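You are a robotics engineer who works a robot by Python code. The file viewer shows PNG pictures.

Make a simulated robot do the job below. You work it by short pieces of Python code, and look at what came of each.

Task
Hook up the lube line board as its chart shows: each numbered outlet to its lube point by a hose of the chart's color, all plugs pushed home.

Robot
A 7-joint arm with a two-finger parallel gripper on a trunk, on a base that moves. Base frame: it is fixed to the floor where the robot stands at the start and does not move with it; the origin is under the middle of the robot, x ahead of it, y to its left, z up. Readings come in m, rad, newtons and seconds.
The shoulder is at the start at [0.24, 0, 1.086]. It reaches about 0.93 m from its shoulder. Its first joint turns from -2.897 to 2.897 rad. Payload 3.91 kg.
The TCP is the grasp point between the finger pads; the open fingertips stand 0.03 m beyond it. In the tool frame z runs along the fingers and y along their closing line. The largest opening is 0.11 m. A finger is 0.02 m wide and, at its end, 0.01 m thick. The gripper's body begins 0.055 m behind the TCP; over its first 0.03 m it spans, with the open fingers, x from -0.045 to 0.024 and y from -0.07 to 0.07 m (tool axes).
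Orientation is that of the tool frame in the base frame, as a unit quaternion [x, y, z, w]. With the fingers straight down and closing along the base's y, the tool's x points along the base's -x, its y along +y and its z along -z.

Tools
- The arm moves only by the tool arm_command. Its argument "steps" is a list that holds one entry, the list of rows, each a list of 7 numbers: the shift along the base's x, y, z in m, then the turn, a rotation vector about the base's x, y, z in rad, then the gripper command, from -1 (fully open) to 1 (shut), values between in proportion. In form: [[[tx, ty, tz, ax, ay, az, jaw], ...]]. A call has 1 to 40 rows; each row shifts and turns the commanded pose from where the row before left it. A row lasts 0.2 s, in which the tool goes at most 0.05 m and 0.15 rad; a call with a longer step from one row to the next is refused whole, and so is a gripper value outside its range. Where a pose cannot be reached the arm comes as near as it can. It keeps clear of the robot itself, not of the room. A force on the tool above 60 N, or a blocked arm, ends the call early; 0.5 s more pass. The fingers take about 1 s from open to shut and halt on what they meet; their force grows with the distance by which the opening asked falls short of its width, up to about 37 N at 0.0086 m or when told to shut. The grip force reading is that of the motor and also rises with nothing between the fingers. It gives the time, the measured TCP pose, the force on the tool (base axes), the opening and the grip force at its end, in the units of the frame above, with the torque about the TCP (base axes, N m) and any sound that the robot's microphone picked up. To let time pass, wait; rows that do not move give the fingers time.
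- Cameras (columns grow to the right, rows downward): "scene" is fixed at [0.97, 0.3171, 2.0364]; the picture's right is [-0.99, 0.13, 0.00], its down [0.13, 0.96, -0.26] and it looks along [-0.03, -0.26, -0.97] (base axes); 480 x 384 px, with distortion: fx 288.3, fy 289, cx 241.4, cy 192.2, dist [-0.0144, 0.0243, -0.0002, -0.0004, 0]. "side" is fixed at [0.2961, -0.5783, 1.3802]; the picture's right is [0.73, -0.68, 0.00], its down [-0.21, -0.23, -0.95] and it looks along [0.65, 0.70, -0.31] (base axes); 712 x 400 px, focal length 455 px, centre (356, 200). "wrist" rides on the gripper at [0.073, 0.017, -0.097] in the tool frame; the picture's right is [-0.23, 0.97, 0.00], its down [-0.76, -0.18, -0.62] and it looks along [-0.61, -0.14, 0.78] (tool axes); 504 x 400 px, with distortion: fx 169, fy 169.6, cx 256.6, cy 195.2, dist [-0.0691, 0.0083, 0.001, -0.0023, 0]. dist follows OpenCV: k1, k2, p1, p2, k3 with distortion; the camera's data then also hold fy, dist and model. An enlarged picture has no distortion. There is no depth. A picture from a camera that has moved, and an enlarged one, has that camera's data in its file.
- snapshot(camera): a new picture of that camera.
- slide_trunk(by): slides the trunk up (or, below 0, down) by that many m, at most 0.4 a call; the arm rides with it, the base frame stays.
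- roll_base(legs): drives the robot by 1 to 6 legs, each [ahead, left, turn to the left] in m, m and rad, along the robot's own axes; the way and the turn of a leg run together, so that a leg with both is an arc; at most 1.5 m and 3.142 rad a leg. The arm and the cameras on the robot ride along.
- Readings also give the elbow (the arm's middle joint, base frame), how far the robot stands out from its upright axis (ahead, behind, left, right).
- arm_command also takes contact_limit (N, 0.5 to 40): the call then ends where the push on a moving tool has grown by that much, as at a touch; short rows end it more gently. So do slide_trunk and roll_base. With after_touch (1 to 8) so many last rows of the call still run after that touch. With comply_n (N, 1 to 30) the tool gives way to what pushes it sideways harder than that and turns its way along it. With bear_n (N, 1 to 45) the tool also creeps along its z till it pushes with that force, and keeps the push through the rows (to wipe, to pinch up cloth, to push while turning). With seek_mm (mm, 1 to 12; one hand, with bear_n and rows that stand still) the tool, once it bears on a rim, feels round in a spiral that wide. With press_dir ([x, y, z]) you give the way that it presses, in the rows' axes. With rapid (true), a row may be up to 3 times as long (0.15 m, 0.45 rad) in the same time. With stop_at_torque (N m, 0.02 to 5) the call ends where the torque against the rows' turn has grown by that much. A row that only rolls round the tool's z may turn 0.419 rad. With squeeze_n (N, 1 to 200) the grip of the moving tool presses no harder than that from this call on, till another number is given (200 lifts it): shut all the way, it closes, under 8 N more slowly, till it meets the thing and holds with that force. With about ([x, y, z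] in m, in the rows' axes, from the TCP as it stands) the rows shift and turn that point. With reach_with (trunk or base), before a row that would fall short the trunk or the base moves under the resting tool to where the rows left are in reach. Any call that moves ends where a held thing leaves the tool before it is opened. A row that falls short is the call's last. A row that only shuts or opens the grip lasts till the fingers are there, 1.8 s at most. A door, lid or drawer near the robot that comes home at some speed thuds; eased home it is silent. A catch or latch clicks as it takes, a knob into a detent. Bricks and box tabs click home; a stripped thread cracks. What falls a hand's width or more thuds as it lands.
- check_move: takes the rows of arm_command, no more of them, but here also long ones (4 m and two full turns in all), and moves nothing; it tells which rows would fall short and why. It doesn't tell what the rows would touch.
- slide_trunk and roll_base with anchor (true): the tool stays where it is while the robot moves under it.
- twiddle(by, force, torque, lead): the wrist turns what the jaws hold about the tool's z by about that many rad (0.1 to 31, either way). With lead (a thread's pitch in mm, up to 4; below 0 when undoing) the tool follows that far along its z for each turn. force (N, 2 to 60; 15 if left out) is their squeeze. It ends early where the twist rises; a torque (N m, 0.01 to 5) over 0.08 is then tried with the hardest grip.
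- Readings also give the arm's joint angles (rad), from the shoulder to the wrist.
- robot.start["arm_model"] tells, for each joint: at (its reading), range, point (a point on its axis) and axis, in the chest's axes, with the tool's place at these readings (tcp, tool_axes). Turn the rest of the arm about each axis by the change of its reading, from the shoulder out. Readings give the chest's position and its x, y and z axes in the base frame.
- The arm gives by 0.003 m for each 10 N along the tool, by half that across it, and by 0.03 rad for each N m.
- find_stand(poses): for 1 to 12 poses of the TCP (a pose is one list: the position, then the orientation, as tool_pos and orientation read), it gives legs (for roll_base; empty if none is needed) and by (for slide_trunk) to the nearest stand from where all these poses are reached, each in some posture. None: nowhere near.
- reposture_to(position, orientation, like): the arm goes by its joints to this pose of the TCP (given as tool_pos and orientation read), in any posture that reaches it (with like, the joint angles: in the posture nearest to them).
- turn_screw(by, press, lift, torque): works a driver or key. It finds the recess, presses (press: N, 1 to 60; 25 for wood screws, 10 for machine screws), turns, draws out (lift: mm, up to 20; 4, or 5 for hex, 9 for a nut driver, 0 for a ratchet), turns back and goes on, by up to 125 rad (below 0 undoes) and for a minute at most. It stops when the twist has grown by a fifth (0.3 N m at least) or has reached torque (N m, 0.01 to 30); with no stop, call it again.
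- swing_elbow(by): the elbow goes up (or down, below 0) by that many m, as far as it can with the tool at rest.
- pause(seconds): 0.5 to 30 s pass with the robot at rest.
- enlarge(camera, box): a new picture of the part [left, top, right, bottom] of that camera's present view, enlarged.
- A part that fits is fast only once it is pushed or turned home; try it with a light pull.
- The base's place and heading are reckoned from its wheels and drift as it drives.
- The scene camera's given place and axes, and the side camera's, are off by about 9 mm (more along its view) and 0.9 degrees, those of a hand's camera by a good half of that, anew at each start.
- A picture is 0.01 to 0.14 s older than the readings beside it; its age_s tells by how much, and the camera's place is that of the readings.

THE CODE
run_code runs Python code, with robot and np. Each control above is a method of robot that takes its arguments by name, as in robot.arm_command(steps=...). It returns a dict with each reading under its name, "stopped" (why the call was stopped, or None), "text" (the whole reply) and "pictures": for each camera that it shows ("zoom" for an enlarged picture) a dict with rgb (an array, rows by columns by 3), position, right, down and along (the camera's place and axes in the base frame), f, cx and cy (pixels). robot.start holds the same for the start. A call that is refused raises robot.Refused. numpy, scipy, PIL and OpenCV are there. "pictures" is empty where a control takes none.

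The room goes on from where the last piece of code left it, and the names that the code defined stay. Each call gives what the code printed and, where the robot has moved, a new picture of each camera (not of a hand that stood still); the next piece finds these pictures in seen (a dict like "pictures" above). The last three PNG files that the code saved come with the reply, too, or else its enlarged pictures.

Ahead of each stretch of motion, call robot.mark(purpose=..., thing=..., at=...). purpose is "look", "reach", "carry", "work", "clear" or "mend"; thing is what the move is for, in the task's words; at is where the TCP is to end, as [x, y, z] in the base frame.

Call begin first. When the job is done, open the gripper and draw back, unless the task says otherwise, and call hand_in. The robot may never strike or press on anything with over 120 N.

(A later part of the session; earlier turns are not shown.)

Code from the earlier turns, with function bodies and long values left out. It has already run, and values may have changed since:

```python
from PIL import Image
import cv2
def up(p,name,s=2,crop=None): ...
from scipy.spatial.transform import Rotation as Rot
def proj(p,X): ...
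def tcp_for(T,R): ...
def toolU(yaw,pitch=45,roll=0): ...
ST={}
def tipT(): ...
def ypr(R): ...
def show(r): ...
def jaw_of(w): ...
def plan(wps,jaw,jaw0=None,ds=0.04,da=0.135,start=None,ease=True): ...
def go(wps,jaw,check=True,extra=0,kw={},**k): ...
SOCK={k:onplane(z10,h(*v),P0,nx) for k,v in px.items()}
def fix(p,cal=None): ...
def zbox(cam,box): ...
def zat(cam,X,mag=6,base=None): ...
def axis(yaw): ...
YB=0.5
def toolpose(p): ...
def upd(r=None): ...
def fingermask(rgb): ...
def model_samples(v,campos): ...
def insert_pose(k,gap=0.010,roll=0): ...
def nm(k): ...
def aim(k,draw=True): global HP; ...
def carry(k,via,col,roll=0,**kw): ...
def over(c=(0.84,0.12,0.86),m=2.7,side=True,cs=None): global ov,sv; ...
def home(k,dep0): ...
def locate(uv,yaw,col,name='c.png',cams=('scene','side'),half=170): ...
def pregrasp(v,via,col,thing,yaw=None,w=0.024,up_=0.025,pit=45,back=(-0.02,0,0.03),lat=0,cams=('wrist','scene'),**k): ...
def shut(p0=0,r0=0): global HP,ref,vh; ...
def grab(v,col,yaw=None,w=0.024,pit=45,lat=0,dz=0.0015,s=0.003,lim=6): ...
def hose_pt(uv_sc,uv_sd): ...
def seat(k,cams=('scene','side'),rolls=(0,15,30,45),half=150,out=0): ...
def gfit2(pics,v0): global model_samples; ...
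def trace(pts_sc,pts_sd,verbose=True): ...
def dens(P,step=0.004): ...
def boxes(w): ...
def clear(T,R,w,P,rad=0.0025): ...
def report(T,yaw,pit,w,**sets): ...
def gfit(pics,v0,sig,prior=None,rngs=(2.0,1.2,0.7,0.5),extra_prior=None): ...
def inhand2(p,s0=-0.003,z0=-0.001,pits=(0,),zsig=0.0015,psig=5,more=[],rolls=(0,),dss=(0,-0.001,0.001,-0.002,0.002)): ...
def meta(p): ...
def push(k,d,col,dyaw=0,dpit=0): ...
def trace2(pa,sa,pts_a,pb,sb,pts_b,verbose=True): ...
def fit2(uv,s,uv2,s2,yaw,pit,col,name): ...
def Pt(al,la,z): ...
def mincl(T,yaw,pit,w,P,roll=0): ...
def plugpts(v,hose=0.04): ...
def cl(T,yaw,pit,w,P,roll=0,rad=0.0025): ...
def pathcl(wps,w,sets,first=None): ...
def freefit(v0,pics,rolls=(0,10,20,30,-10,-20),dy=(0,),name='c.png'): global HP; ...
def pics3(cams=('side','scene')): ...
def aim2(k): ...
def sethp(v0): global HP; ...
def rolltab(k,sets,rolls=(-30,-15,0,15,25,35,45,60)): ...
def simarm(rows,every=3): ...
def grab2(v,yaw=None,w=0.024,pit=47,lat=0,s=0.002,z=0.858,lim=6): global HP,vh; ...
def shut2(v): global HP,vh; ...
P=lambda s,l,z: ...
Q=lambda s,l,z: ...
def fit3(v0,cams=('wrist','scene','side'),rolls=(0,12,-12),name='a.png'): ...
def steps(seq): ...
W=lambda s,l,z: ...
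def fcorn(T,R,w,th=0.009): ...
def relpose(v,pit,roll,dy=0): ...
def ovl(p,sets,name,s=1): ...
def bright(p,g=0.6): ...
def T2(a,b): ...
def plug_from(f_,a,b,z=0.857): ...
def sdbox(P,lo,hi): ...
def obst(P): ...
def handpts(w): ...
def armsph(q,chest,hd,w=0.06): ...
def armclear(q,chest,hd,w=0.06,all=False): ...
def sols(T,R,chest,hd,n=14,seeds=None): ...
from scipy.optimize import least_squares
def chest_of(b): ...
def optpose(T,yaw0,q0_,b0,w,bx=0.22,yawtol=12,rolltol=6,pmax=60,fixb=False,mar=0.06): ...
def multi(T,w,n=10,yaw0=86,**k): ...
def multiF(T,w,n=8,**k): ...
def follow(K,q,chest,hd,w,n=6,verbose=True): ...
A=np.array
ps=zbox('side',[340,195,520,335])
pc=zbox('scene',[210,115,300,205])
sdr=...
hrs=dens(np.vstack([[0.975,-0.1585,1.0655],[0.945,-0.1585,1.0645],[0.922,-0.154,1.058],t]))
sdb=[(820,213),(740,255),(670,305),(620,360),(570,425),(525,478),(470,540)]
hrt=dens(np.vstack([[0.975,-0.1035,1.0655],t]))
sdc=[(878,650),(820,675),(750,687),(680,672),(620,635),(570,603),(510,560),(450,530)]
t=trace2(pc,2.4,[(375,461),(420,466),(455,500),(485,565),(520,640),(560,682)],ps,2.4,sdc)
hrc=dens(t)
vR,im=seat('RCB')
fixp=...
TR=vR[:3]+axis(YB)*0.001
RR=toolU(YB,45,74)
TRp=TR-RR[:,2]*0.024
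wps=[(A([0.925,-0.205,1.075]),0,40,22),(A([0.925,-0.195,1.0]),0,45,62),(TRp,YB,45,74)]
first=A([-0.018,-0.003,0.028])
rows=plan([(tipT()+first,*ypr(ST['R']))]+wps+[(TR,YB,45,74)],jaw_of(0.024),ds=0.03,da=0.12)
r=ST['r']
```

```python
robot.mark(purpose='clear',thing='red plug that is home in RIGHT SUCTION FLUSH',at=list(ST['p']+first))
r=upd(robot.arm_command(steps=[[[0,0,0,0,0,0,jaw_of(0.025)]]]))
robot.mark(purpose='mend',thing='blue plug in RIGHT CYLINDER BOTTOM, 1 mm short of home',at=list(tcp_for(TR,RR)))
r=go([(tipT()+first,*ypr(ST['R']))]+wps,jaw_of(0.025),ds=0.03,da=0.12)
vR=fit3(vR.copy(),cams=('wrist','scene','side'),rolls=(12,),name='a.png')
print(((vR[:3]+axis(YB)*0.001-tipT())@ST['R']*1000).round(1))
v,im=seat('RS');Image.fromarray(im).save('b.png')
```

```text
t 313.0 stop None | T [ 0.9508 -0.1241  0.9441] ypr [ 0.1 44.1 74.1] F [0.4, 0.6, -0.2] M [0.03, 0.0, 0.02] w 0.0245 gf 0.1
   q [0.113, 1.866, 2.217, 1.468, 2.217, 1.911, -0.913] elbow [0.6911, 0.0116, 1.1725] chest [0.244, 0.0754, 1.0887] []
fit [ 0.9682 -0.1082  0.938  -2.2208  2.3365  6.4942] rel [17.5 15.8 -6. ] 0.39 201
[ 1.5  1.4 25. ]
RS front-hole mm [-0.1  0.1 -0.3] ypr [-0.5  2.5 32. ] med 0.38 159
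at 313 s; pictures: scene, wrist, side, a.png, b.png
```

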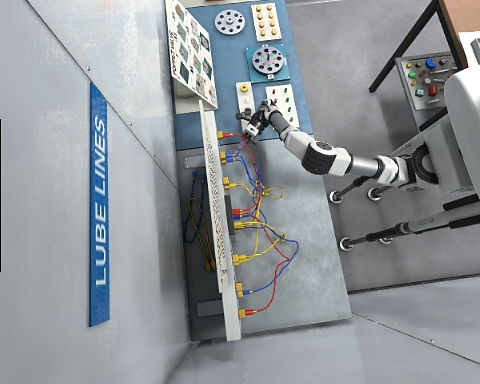

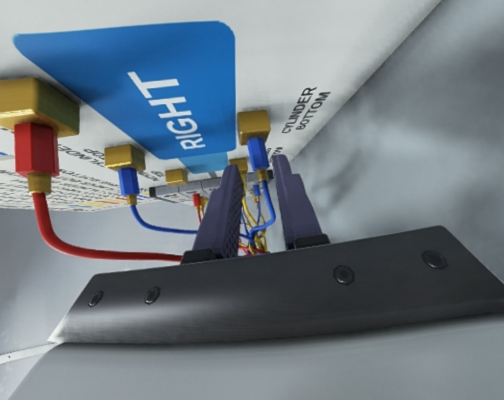

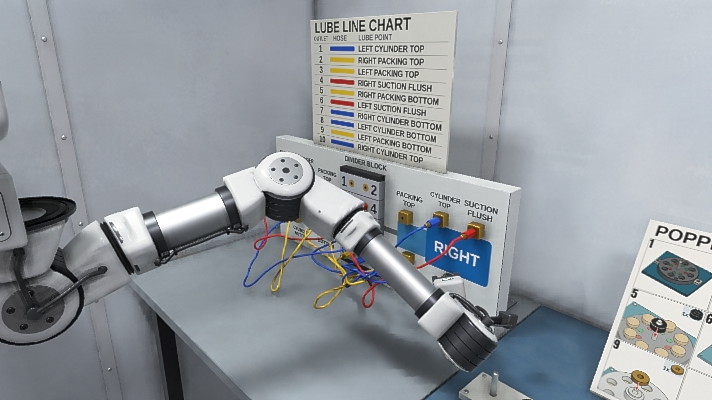

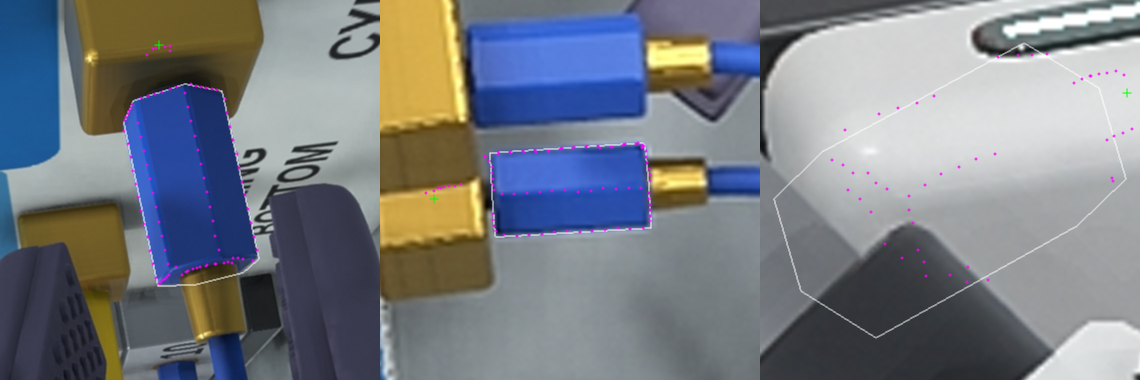

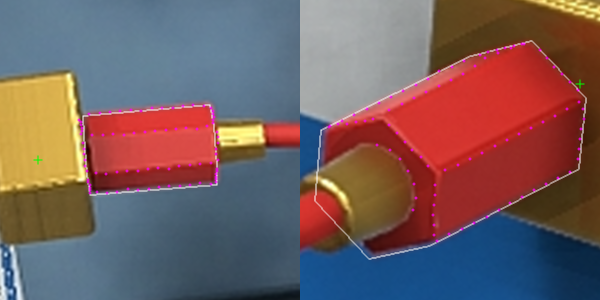

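```python
a=axis(YB)
TR=vR[:3]+A([0,-0.0002,0.0003])+a*0.0003
y=ypr(ST['R']);Rn=ST['R'];T0=tipT();dl=(TR-T0)@Rn
mid=T0+Rn@A([dl[0],dl[1],dl[2]*0.4])
r=go([(mid,YB,45,74),(TR,YB,45,74)],jaw_of(0.025),ds=0.012,kw=dict(contact_limit=4))
vR=fit3(vR.copy(),cams=('wrist','scene'),rolls=(vR[5],),name='a.png')
print('plug in tool axes',((vR[:3]-tipT())@ST['R']*1000).round(1))
```

```text
t 314.4 stop None | T [ 0.9703 -0.1083  0.9373] ypr [ 1.3 46.  74. ] F [0.3, 0.2, -0.5] M [0.0, 0.03, 0.02] w 0.0245 gf 0.1
   q [0.091, 1.859, 2.239, 1.449, 2.248, 1.861, -0.906] elbow [0.6912, 0.0235, 1.1699] chest [0.244, 0.0754, 1.0887] []
fit [ 0.9685 -0.1081  0.9379 -1.4317  2.6683  6.2962] rel [-1.8  0.2  0.7] 0.49 119
plug in tool axes [-1.2 -0.7 -1.3]
at 314 s; pictures: scene, wrist, side, a.png
```

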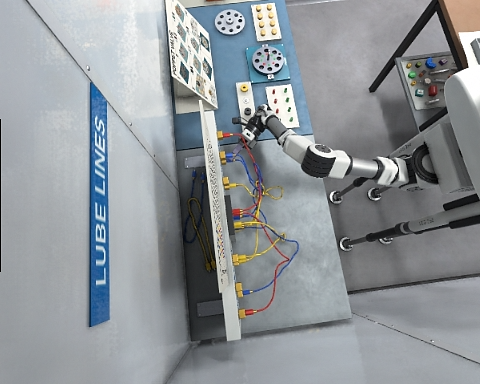

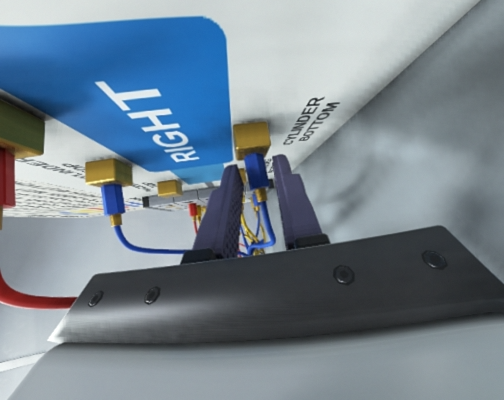

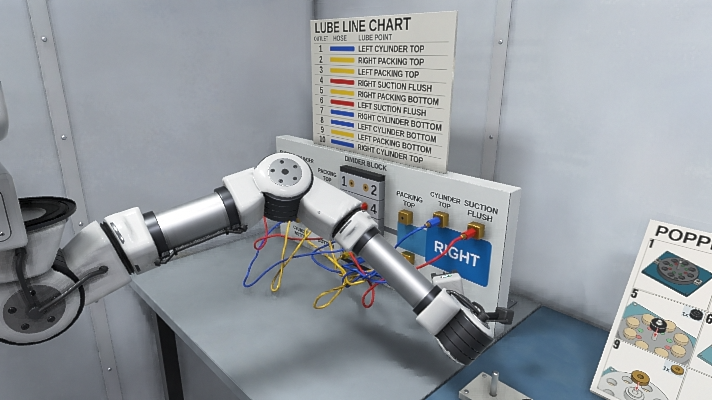

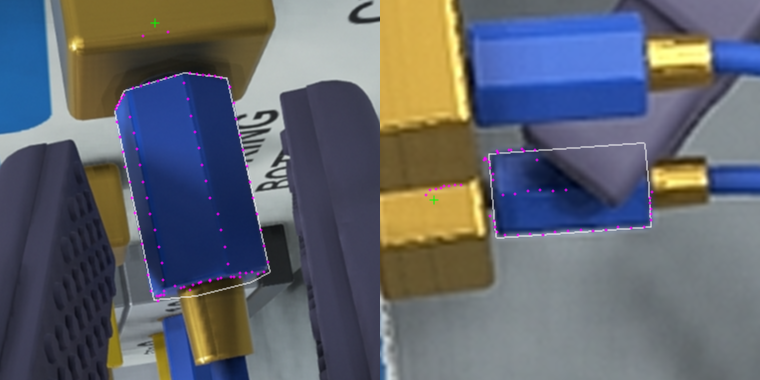

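```python
r=upd(robot.arm_command(steps=[[[0,-0.0002,0.0012,0,0,0,jaw_of(0.018)],[0,0,0,0,0,0,1.0]]]));show(r)
x0=tipT()@a
robot.mark(purpose='work',thing='push blue hose plug home in RIGHT CYLINDER BOTTOM',at=list(ST['p']+a*0.001))
r=upd(robot.arm_command(steps=[[list(map(float,a*0.0025))+[0,0,0,1.0]]*3],contact_limit=20));show(r)
F=-np.dot(r['contact_force'],a);print('moved',(tipT()@a-x0)*1000,F)
Image.fromarray(np.hstack([zat('wrist',SOCK['RCB'])['rgb'][:384],zat('scene',SOCK['RCB'])['rgb']])).resize((1476,576)).save('a.png')
```

```text
t 315.0 stop None | T [ 0.9695 -0.1089  0.9373] ypr [ 1.2 46.  74.1] F [0.8, -0.3, -0.6] M [-0.05, 0.04, 0.01] w 0.0144 gf 36.7
   q [0.089, 1.859, 2.238, 1.449, 2.246, 1.861, -0.904] elbow [0.6897, 0.0186, 1.1711] chest [0.2441, 0.0754, 1.0887] []
t 315.9 stop None | T [ 0.9717 -0.1096  0.9372] ypr [-0.1 43.7 74. ] F [-14.8, 1.3, -0.5] M [-0.05, 0.22, 0.43] w 0.0144 gf 36.5
   q [0.096, 1.854, 2.238, 1.424, 2.236, 1.861, -0.89] elbow [0.6932, 0.0165, 1.1675] chest [0.2413, 0.077, 1.0896] []
moved 2.2230028958449832 14.788091965201849
at 316 s; pictures: scene, wrist, side, a.png
```

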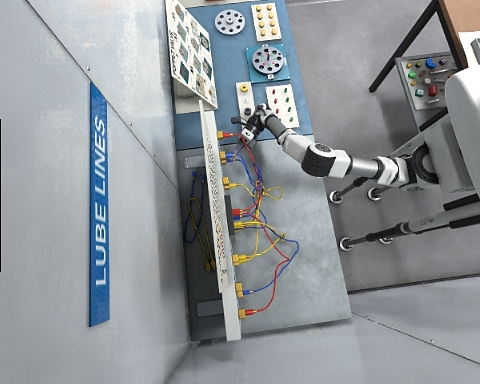

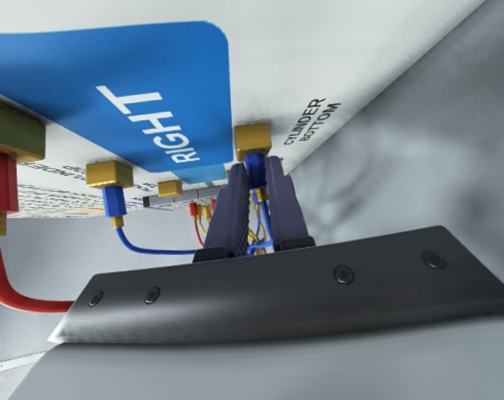

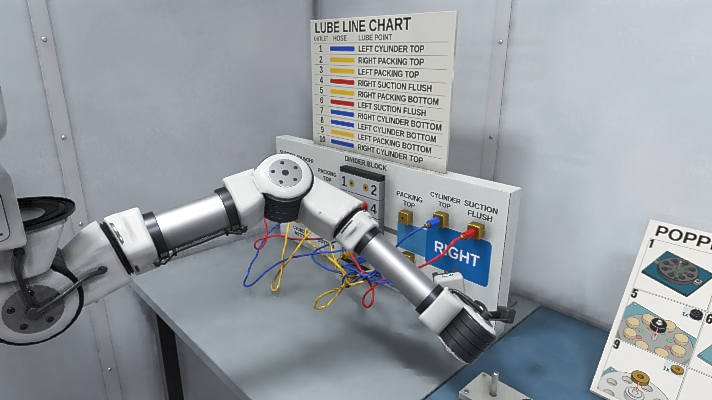

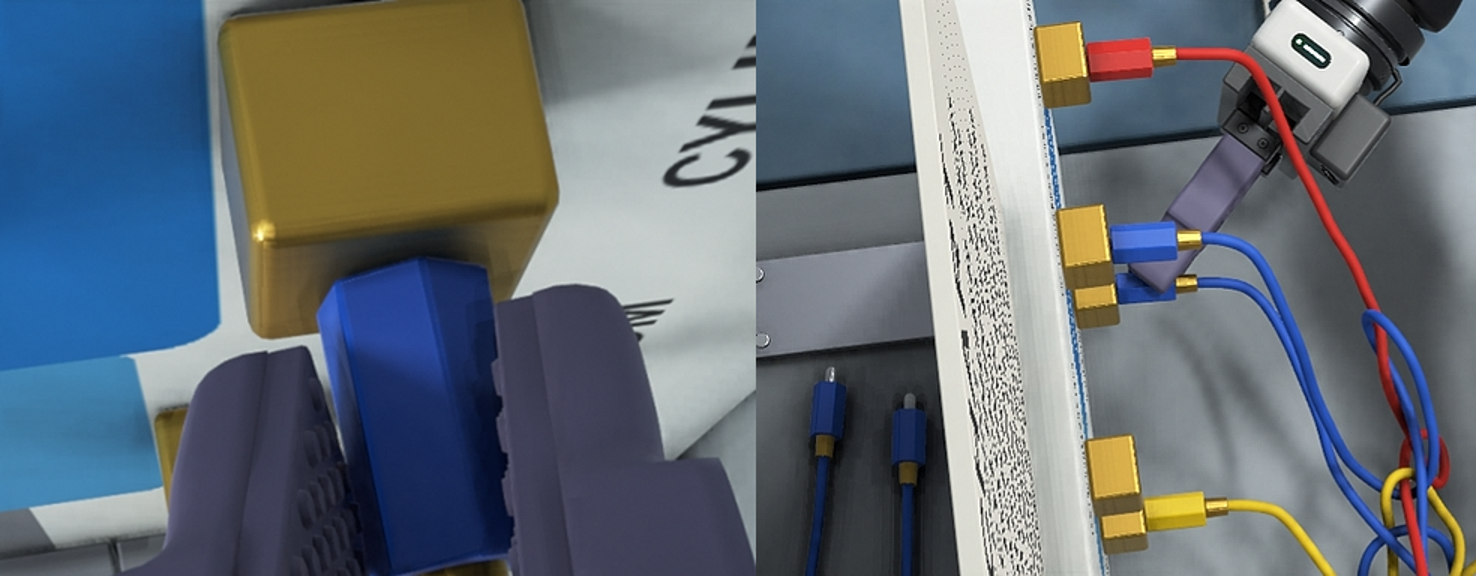

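```python
r=upd(robot.arm_command(steps=[[list(map(float,-a*0.0034))+[0,0,0,1.0]]*2+[[0,0,0,0,0,0,1.0]]]));show(r)
print('moved',(tipT()@a-x0)*1000)
v,im=seat('RCB',cams=('scene','wrist'),rolls=(10,25,40));Image.fromarray(im).resize((1200,600)).save('a.png')
pz=zat('scene',SOCK['RCB']);u=np.ravel(proj(fix(pz),SOCK['RCB']));Image.fromarray(pz['rgb'][int(u[1])-60:int(u[1])+40,int(u[0])-40:int(u[0])+85]).resize((1000,800),Image.BICUBIC).save('b.png')
```

```text
t 316.6 stop None | T [ 0.9703 -0.1099  0.9384] ypr [-0.1 44.6 73.9] F [0.5, 0.2, -2.0] M [-0.09, 0.21, 0.0] w 0.0144 gf 37.1
   q [0.087, 1.862, 2.234, 1.449, 2.243, 1.857, -0.899] elbow [0.6899, 0.0194, 1.1744] chest [0.2433, 0.0772, 1.0896] []
moved 0.7654083485836294
RCB front-hole mm [-0.3 -0.5 -0.8] ypr [-3.8  1.7  9.6] med 0.53 107
at 317 s; pictures: scene, wrist, side, a.png, b.png
```

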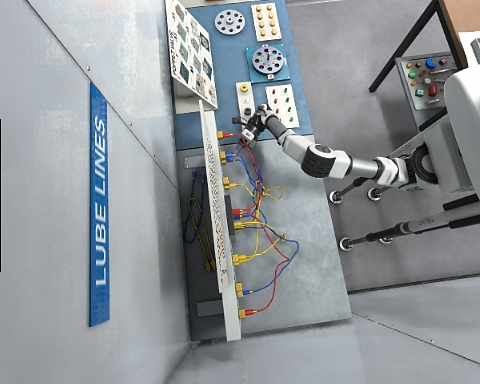

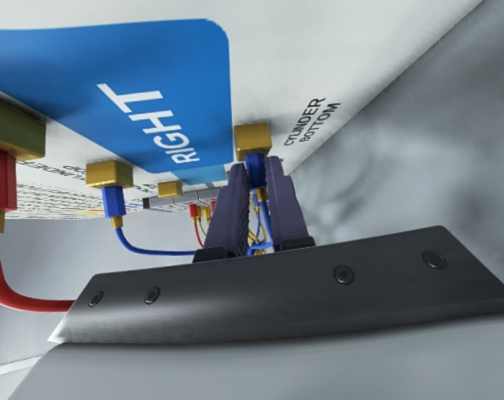

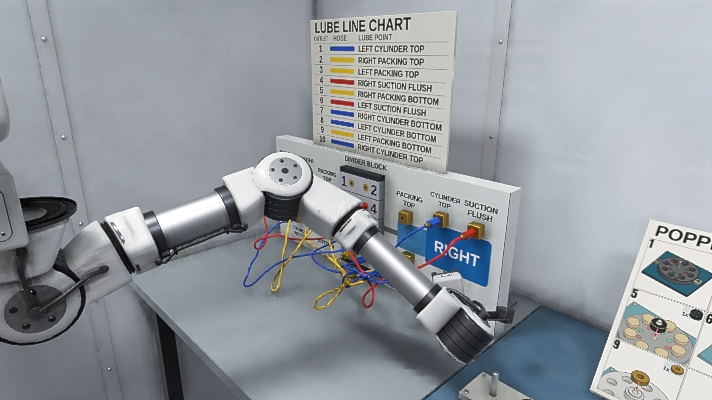

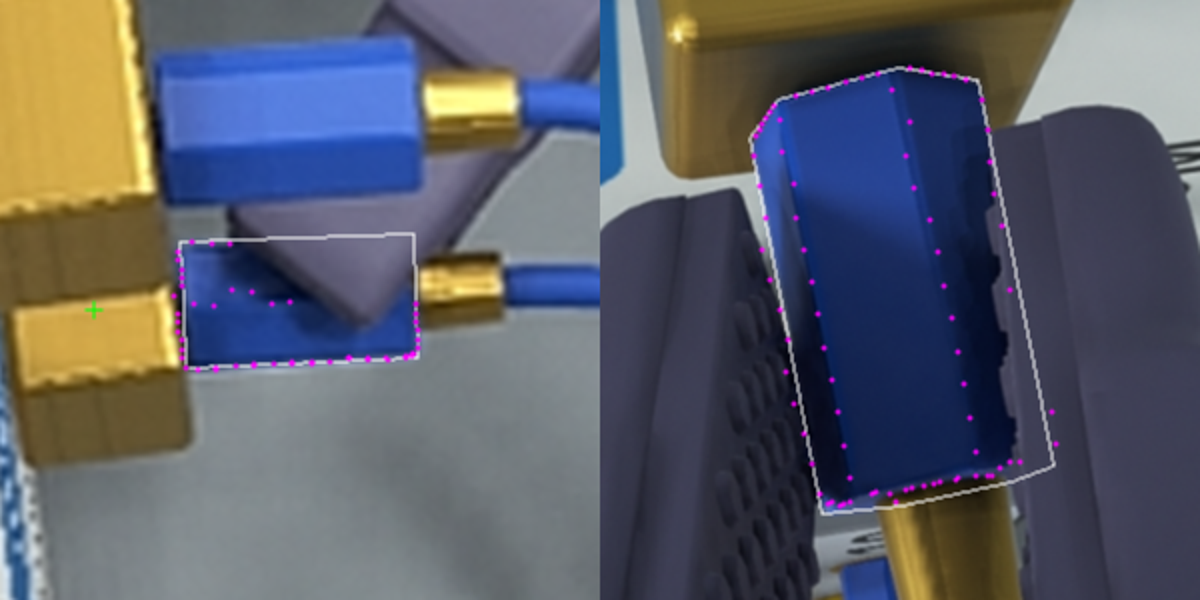

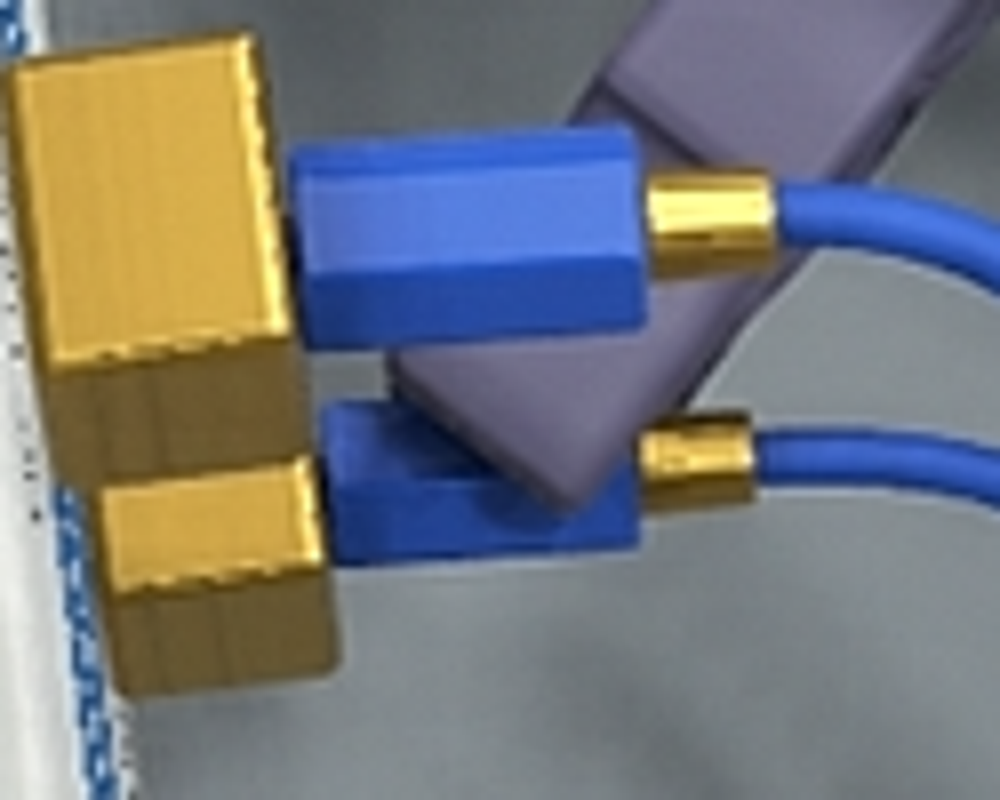

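```python
r=upd(robot.arm_command(steps=[[list(map(float,-a*0.0018))+[0,0,0,1.0]]]));show(r)
print('moved',(tipT()@a-x0)*1000)
v,im=seat('RCB',cams=('scene','wrist'),rolls=(10,25,40))
pz=zat('scene',SOCK['RCB']);u=np.ravel(proj(fix(pz),SOCK['RCB']));Image.fromarray(pz['rgb'][int(u[1])-60:int(u[1])+40,int(u[0])-40:int(u[0])+85]).resize((1000,800),Image.BICUBIC).save('b.png')
```

```text
t 316.9 stop None | T [ 0.9701 -0.1088  0.9381] ypr [-0.1 44.7 73.9] F [5.3, -0.4, -0.9] M [-0.07, 0.1, -0.11] w 0.0144 gf 37.0
   q [0.086, 1.862, 2.234, 1.45, 2.244, 1.857, -0.901] elbow [0.6899, 0.0194, 1.1744] chest [0.2431, 0.0772, 1.0896] []
moved 0.6231588673724087
RCB front-hole mm [-0.5 -0.2 -0.9] ypr [-5.8  1.3 13.4] med 0.67 103
at 317 s; pictures: scene, wrist, side, b.png
```

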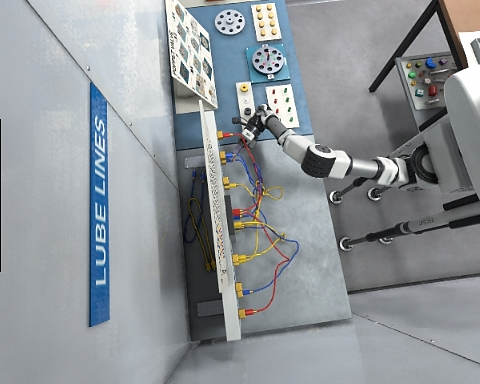

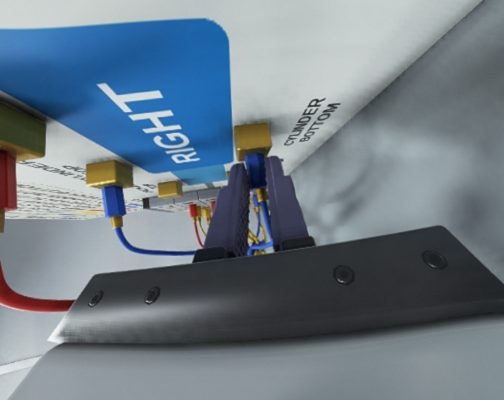

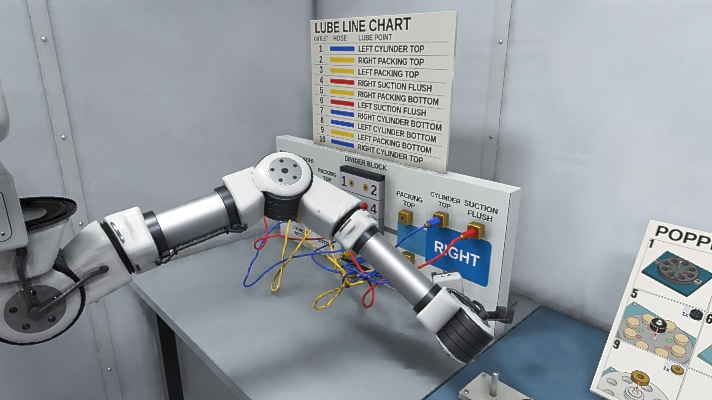

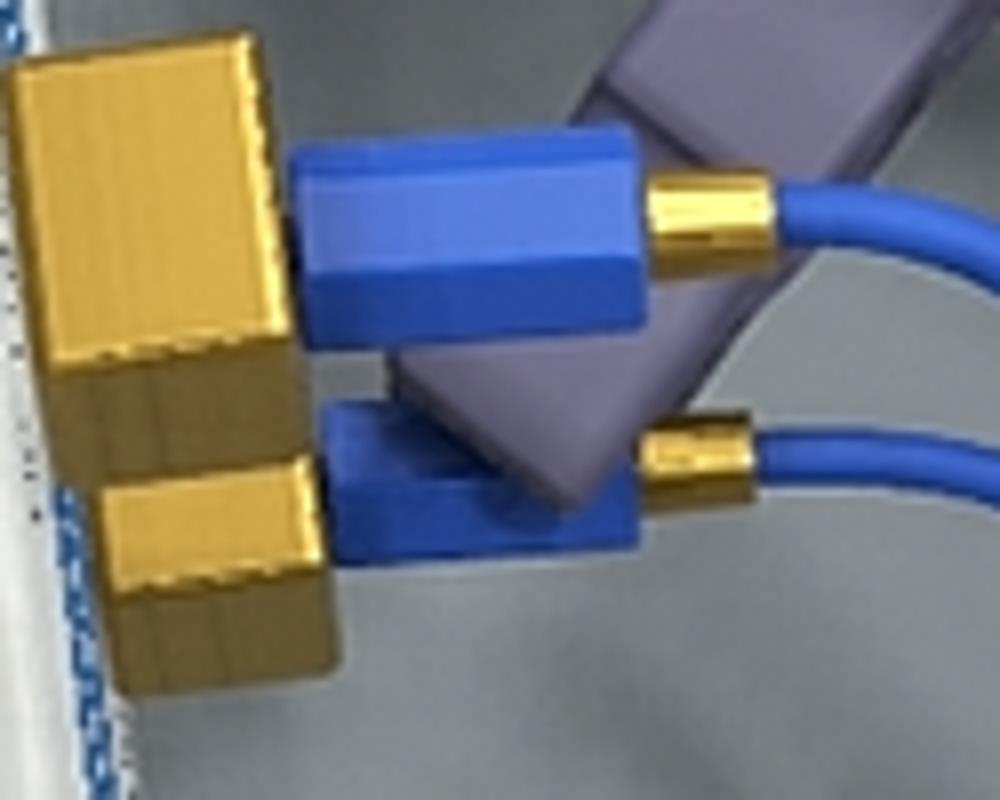

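```python
T0=A([0.92,-0.21,1.19])
wps=[(tipT()-ST['R'][:,2]*0.028,YB,45,74),(A([0.925,-0.195,0.995]),0,45,64),(A([0.915,-0.228,1.08]),8,46,26),(T0,25,50,0)]
pathcl(wps,0.03,dict(hrs=hrs,hrt=hrt,hrc=hrc,fixp=fixp))
robot.mark(purpose='clear',thing='blue plug that is home in RIGHT CYLINDER BOTTOM',at=list(tcp_for(T0,toolU(25,50))))
r=upd(robot.arm_command(steps=[[[0,0,0,0,0,0,jaw_of(0.027)]]]))
r=go(wps,jaw_of(0.027),ds=0.03,da=0.12)
v,im=seat('RCB');Image.fromarray(im).resize((1200,600)).save('a.png')
p=zat('wrist',SOCK['RS']);print({k:(v if k!='rgb' else 0) for k,v in fix(p).items()})
```

```text
hrs 17.4 housing [ 0.97  -0.109  0.938 -0.122 44.709 73.873]
hrt 88.5 housing [ 0.97  -0.109  0.938 -0.122 44.709 73.873]
hrc 14.0 tipL [ 0.96  -0.117  0.94   0.24  44.876 73.977]
fixp 33.8 housing [ 0.94  -0.15   0.956  0.391 45.    72.593]
t 321.7 stop None | T [ 0.9184 -0.2119  1.187 ] ypr [25.4 49.7  0.2] F [-0.6, 0.9, -0.1] M [-0.01, -0.01, -0.02] w 0.0276 gf 0.1
   q [-0.03, 2.089, 1.517, 1.354, 1.95, 1.857, -1.609] elbow [0.6543, 0.0505, 1.2685] chest [0.2437, 0.0766, 1.09] []
RCB front-hole mm [ 0.1  0.4 -0.2] ypr [-2.7  2.1 11.6] med 0.37 160
{'position': array([ 0.8843, -0.2442,  1.3105]), 'right': array([ 0.2766, -0.9451, -0.1742]), 'down': array([-0.9536, -0.2476, -0.1713]), 'along': array([ 0.1187,  0.2135, -0.9697]), 'f': 979.5, 'cx': 292.2, 'cy': 470.4, 'age_s': 0.022, 'rgb': 0, 'cam': 'wrist'}
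at 322 s; pictures: scene, wrist, side, a.png
```

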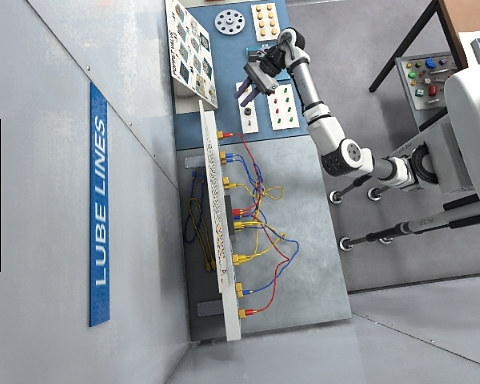

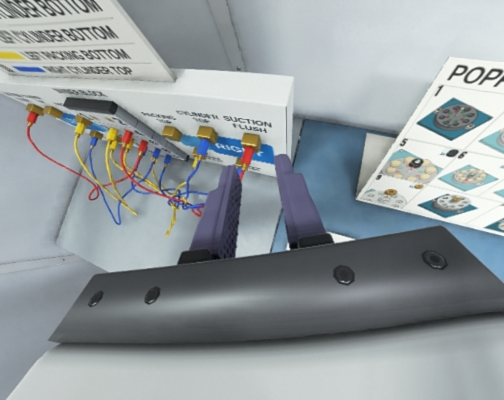

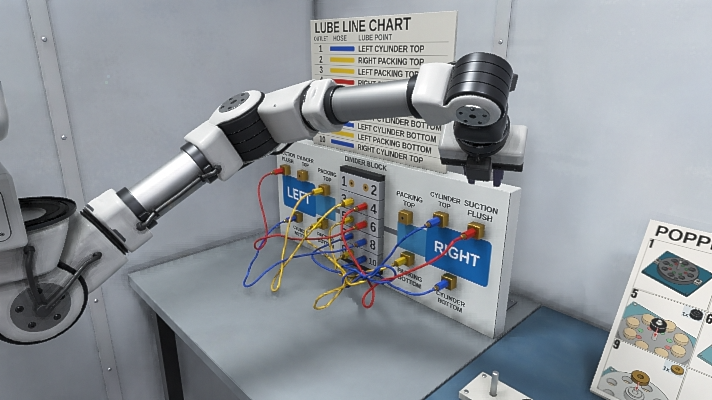

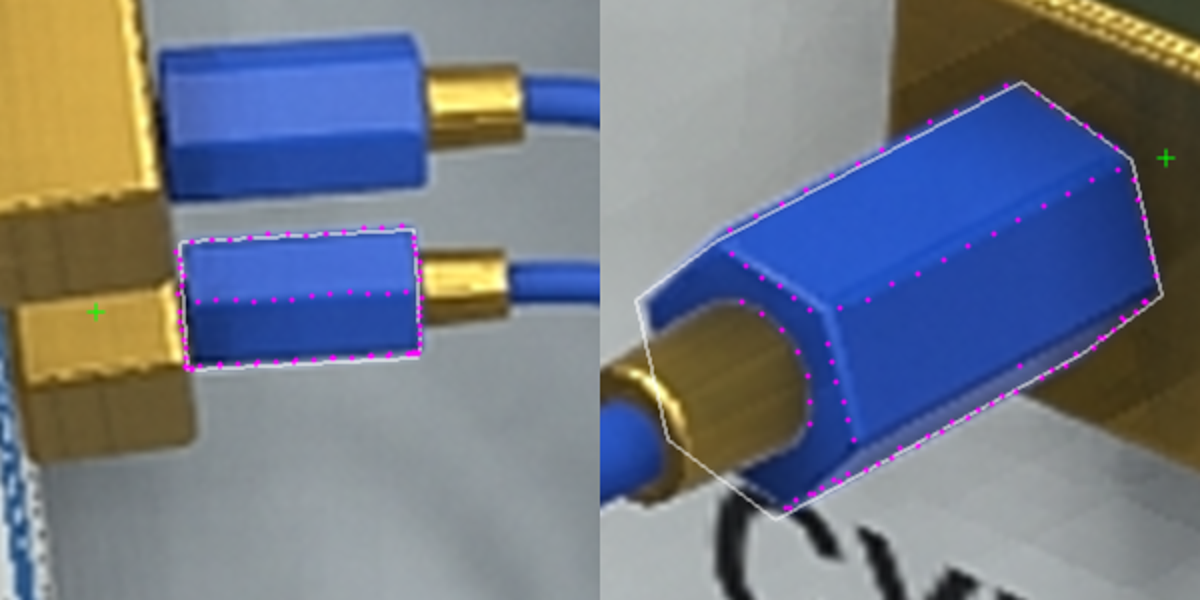

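```python
REFP={'RS':SOCK['RS']+A([0,0,0.011]),'RPT':SOCK['RPT'],'o2':SOCK['2'],'LCT':SOCK['LCT'],'corner':A([1.0035,-0.2128,1.1487]),'easelT':A([1.1451,-0.3941,1.1144]),'easelB':A([0.9935,-0.3975,0.8554]),'tableB':A([1.1965,-0.215,0.85])}
REF={k:fix(zat('wrist',X)) for k,X in REFP.items()}
ims=[]
for k,p in REF.items():
    im=p['rgb'].copy();u=proj(p,REFP[k])[0];cv2.drawMarker(im,(int(u[0]),int(u[1])),(255,0,255),0,14,1);cv2.putText(im,k,(5,20),0,0.7,(0,0,0),2);ims.append(im)
Image.fromarray(np.vstack([np.hstack(ims[:4]),np.hstack(ims[4:])])).resize((1900,746)).save('a.png')
x,y_,h=ST['r']['robot x, y, heading'];print(x,y_,h)
dx,dy=0.221-x,-0.50-y_
leg=[float(np.cos(h)*dx+np.sin(h)*dy),float(-np.sin(h)*dx+np.cos(h)*dy),0.0];print(leg)
robot.mark(purpose='reach',thing='blue hose lying behind the board',at=list(ST['p']))
r=upd(robot.roll_base(legs=[leg],anchor=True));show(r);print(r['text'][:400]);print(r['robot x, y, heading'],r['stands out'])
```

```text
0.1068 0.0811 0.006
[0.11071136532572913, -0.5817747361201868, 0.0]
t 334.0 stop None | T [ 0.92   -0.2386  1.1886] ypr [23.8 49.7  0.2] F [0.7, 0.3, -0.2] M [0.0, 0.0, 0.02] w 0.0276 gf 0.0
   q [-1.564, 1.672, 0.916, 2.004, 1.871, 1.56, -0.822] elbow [0.4884, -0.1658, 1.1458] chest [0.3505, -0.5173, 1.0874] []
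time: 334.0
tool_pos: [0.8978, -0.2481, 1.2074]
orientation: [0.888, 0.185, 0.411, -0.088]
contact_force: [0.7, 0.3, -0.2]
moment: [0.0, 0.0, 0.02]
width: 0.0276
grip_force: 0.0
joint angles: [-1.564, 1.672, 0.916, 2.004, 1.871, 1.56, -0.822]
elbow: [0.4884, -0.1658, 1.1458]
trunk travel left (down, up): [-0.603, 0.08]
robot x, y, heading: [0.2087, -0.5121, -0.021]
stands out: [0.718, 0.34, 0.423,
[0.2087, -0.5121, -0.021] [0.718, 0.34, 0.423, 0.34]
at 334 s; pictures: scene, wrist, side, a.png
```

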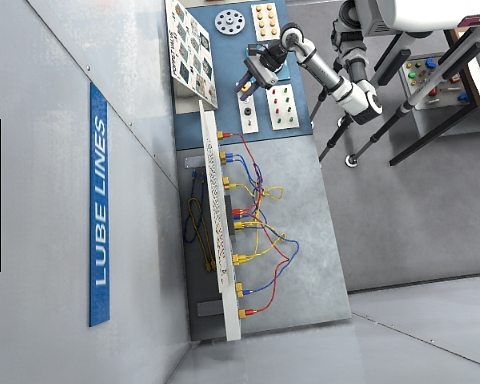

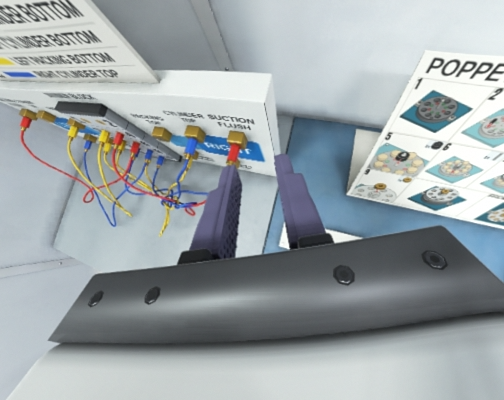

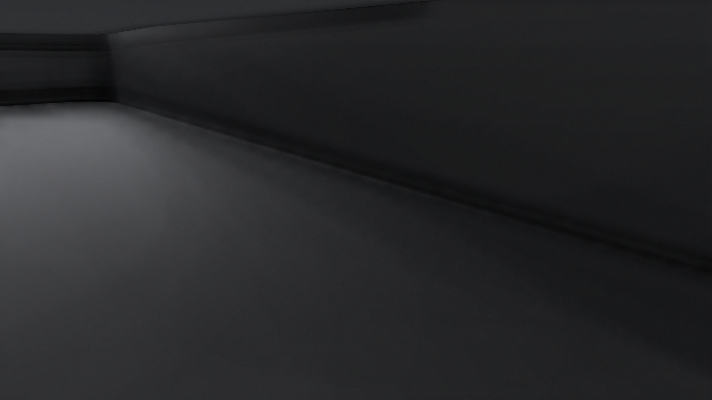

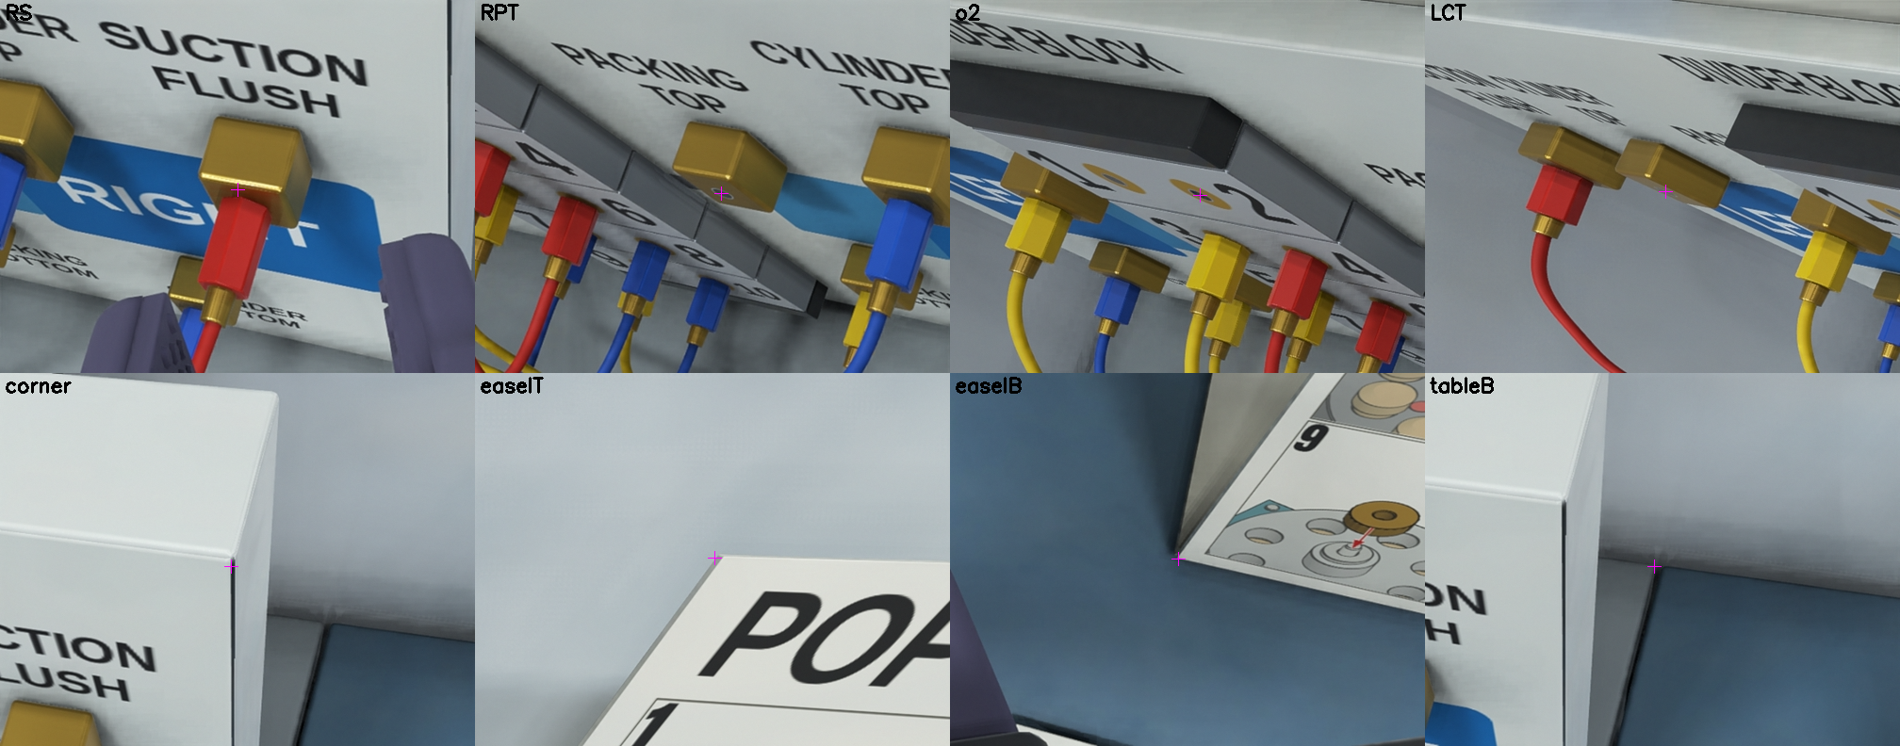

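```python
_fix0=fix;_upd0=upd
GG=dict(R=np.eye(3),t=np.zeros(3))
def setG(x,c=A([0.9,-0.2,0])):
    GG['R']=Rot.from_rotvec([0,0,x[2]]).as_matrix();GG['t']=c+A([x[0],x[1],x[3] if len(x)>3 else 0])-GG['R']@c;GG['x']=A(x)
def Gcam(q):
    q=dict(q);q['position']=GG['R']@q['position']+GG['t']
    for k in('right','down','along'):q[k]=GG['R']@q[k]
    return q
def fix(p,cal=None):
    q=_fix0(p,cal);return Gcam(q) if p['cam']=='wrist' else q
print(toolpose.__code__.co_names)
def match(keys,REF,REFP,half=30,name='a.png'):
    obs=[];ims=[]
    for k in keys:
        p=zat('wrist',REFP[k]);u0=proj(REF[k],REFP[k])[0];iu=np.round(u0).astype(int)
        q=fix(p);sc=(np.linalg.norm(REFP[k]-REF[k]['position'])/np.linalg.norm(REFP[k]-q['position']))*(q['f']/REF[k]['f'])
        tpl=REF[k]['rgb'][iu[1]-half:iu[1]+half+1,iu[0]-half:iu[0]+half+1]
        m=cv2.matchTemplate(p['rgb'],tpl,cv2.TM_CCOEFF_NORMED);_,mx,_,loc=cv2.minMaxLoc(m);u=A(loc)+half+(u0-iu)
        obs.append((k,_fix0(p),u,mx));im=p['rgb'].copy();cv2.drawMarker(im,(int(u[0]),int(u[1])),(0,255,0),0,14,1);up_=proj(q,REFP[k])[0];cv2.drawMarker(im,(int(up_[0]),int(up_[1])),(255,0,255),0,14,1);ims.append(im);print(k,(u-up_).round(1),round(mx,2))
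    while len(ims)%4:ims.append(ims[0]*0)
    G_=np.vstack([np.hstack(ims[i:i+4]) for i in range(0,len(ims),4)]);Image.fromarray(G_).resize((1900,int(G_.shape[0]*1900/G_.shape[1]))).save(name);return obs
obs=match(list(REFP),REF,REFP)
def solveG(obs,REFP,x0=None):
    def res(x):
        setG(x);return np.concatenate([proj(Gcam(q),REFP[k])[0]-u for k,q,u,m in obs]+[[x[3]/0.001]])
    o=least_squares(res,np.zeros(4) if x0 is None else x0,loss='soft_l1',f_scale=2,x_scale=[0.001,0.001,0.003,0.001]);print('G',o.x.round(4),res(o.x).round(1));return o.x
xG=solveG([o for o in obs if o[3]>0.75],REFP)
```

```text
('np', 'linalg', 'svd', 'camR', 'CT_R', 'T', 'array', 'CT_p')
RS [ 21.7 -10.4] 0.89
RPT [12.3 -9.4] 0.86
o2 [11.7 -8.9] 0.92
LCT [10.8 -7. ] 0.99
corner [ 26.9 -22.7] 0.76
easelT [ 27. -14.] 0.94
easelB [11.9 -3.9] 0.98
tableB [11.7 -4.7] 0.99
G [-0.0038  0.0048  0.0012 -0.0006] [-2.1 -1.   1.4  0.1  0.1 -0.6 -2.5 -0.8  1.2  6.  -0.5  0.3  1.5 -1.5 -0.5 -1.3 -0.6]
at 334 s; pictures: a.png
```

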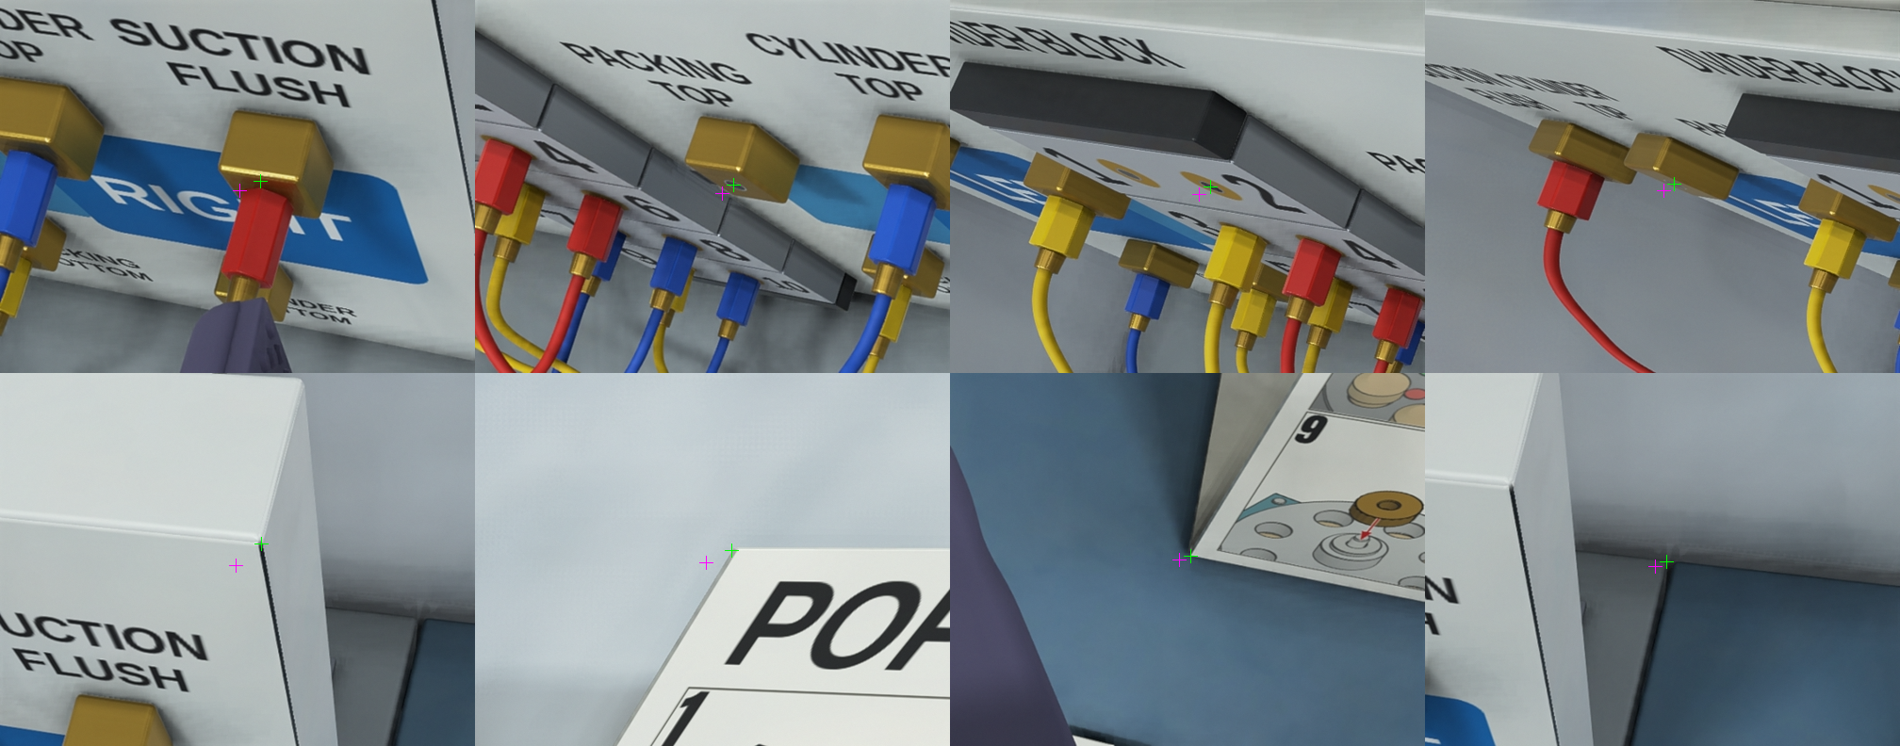

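```python
setG(xG)
def upd(r=None):
    _upd0(r);ST['p']=GG['R']@ST['p']+GG['t'];ST['R']=GG['R']@ST['R'];return r
upd()
def chestnow():
    # chest pose that makes the model agree with the measured tool pose
    r=ST['r'];hd=np.arctan2(r['chest axes'][0][1],r['chest axes'][0][0])+GG['x'][2];c=GG['R']@A(r['chest position'])+GG['t'];return c,hd
ch,hd=chestnow();S,N,p_,R_,pts=armsph(ST['q'],ch,hd);print(ch,hd,'model-tcp',((p_-ST['p'])*1000).round(1),'elbow',pts[3].round(3))
TG=A([1.116,-0.079,0.8595])
Kf=[(tipT(),*ypr(ST['R'])),(A([1.02,-0.175,1.205]),62,58),(A([1.105,-0.135,1.175]),88,60),(A([1.118,-0.115,1.08]),91,60),(A([1.117,-0.108,0.95]),92,60),(TG,92,59.5)]
qs=follow(Kf,ST['q'],ch,hd,0.078)
rows=plan(Kf[1:],jaw_of(0.078));print(len(rows));print(robot.check_move(steps=[rows])['text'][:800])
```

```text
[ 0.3471 -0.5132  1.0868] -0.02157869097272504 model-tcp [-0.4 -0.5 -0.3] elbow [ 0.485 -0.16   1.144]
[ 1.02  -0.175  1.205 62.    58.     0.   ] min 47 ('board', 'hand') q [-1.19  1.89  1.25  1.56  2.27  1.74 -1.31] elb [ 0.61 -0.22  1.21] wr [ 0.93 -0.35  1.33] 
[ 1.105 -0.135  1.175 88.    60.     0.   ] min 19 ('board', 'hand') q [-0.63  1.87  1.54  0.65  2.47  1.73 -1.36] elb [ 0.75 -0.35  1.2 ] wr [ 1.1  -0.34  1.29] 
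[ 1.118 -0.115  1.08  91.    60.     0.   ] min 13 ('board', 'hand') q [-0.59  1.74  1.59  0.56  2.52  1.65 -1.47] elb [ 0.77 -0.35  1.15] wr [ 1.12 -0.32  1.2 ] 
[ 1.117 -0.108  0.95  92.    60.     0.   ] min 19 ('board', 'hand') q [-0.62  1.56  1.64  0.62  2.56  1.59 -1.64] elb [ 0.76 -0.34  1.08] wr [ 1.12 -0.31  1.07] 
[ 1.116 -0.079  0.86  92.    59.5    0.   ] min 17 ('fixt', 'elbow') q [-0.48  1.43  1.66  0.24  2.58  1.34 -1.62] elb [ 0.78 -0.39  1.03] wr [ 1.12 -0.28  0.98] 
20
every row is in reach
at 334 s; pictures: scene, wrist, side
```

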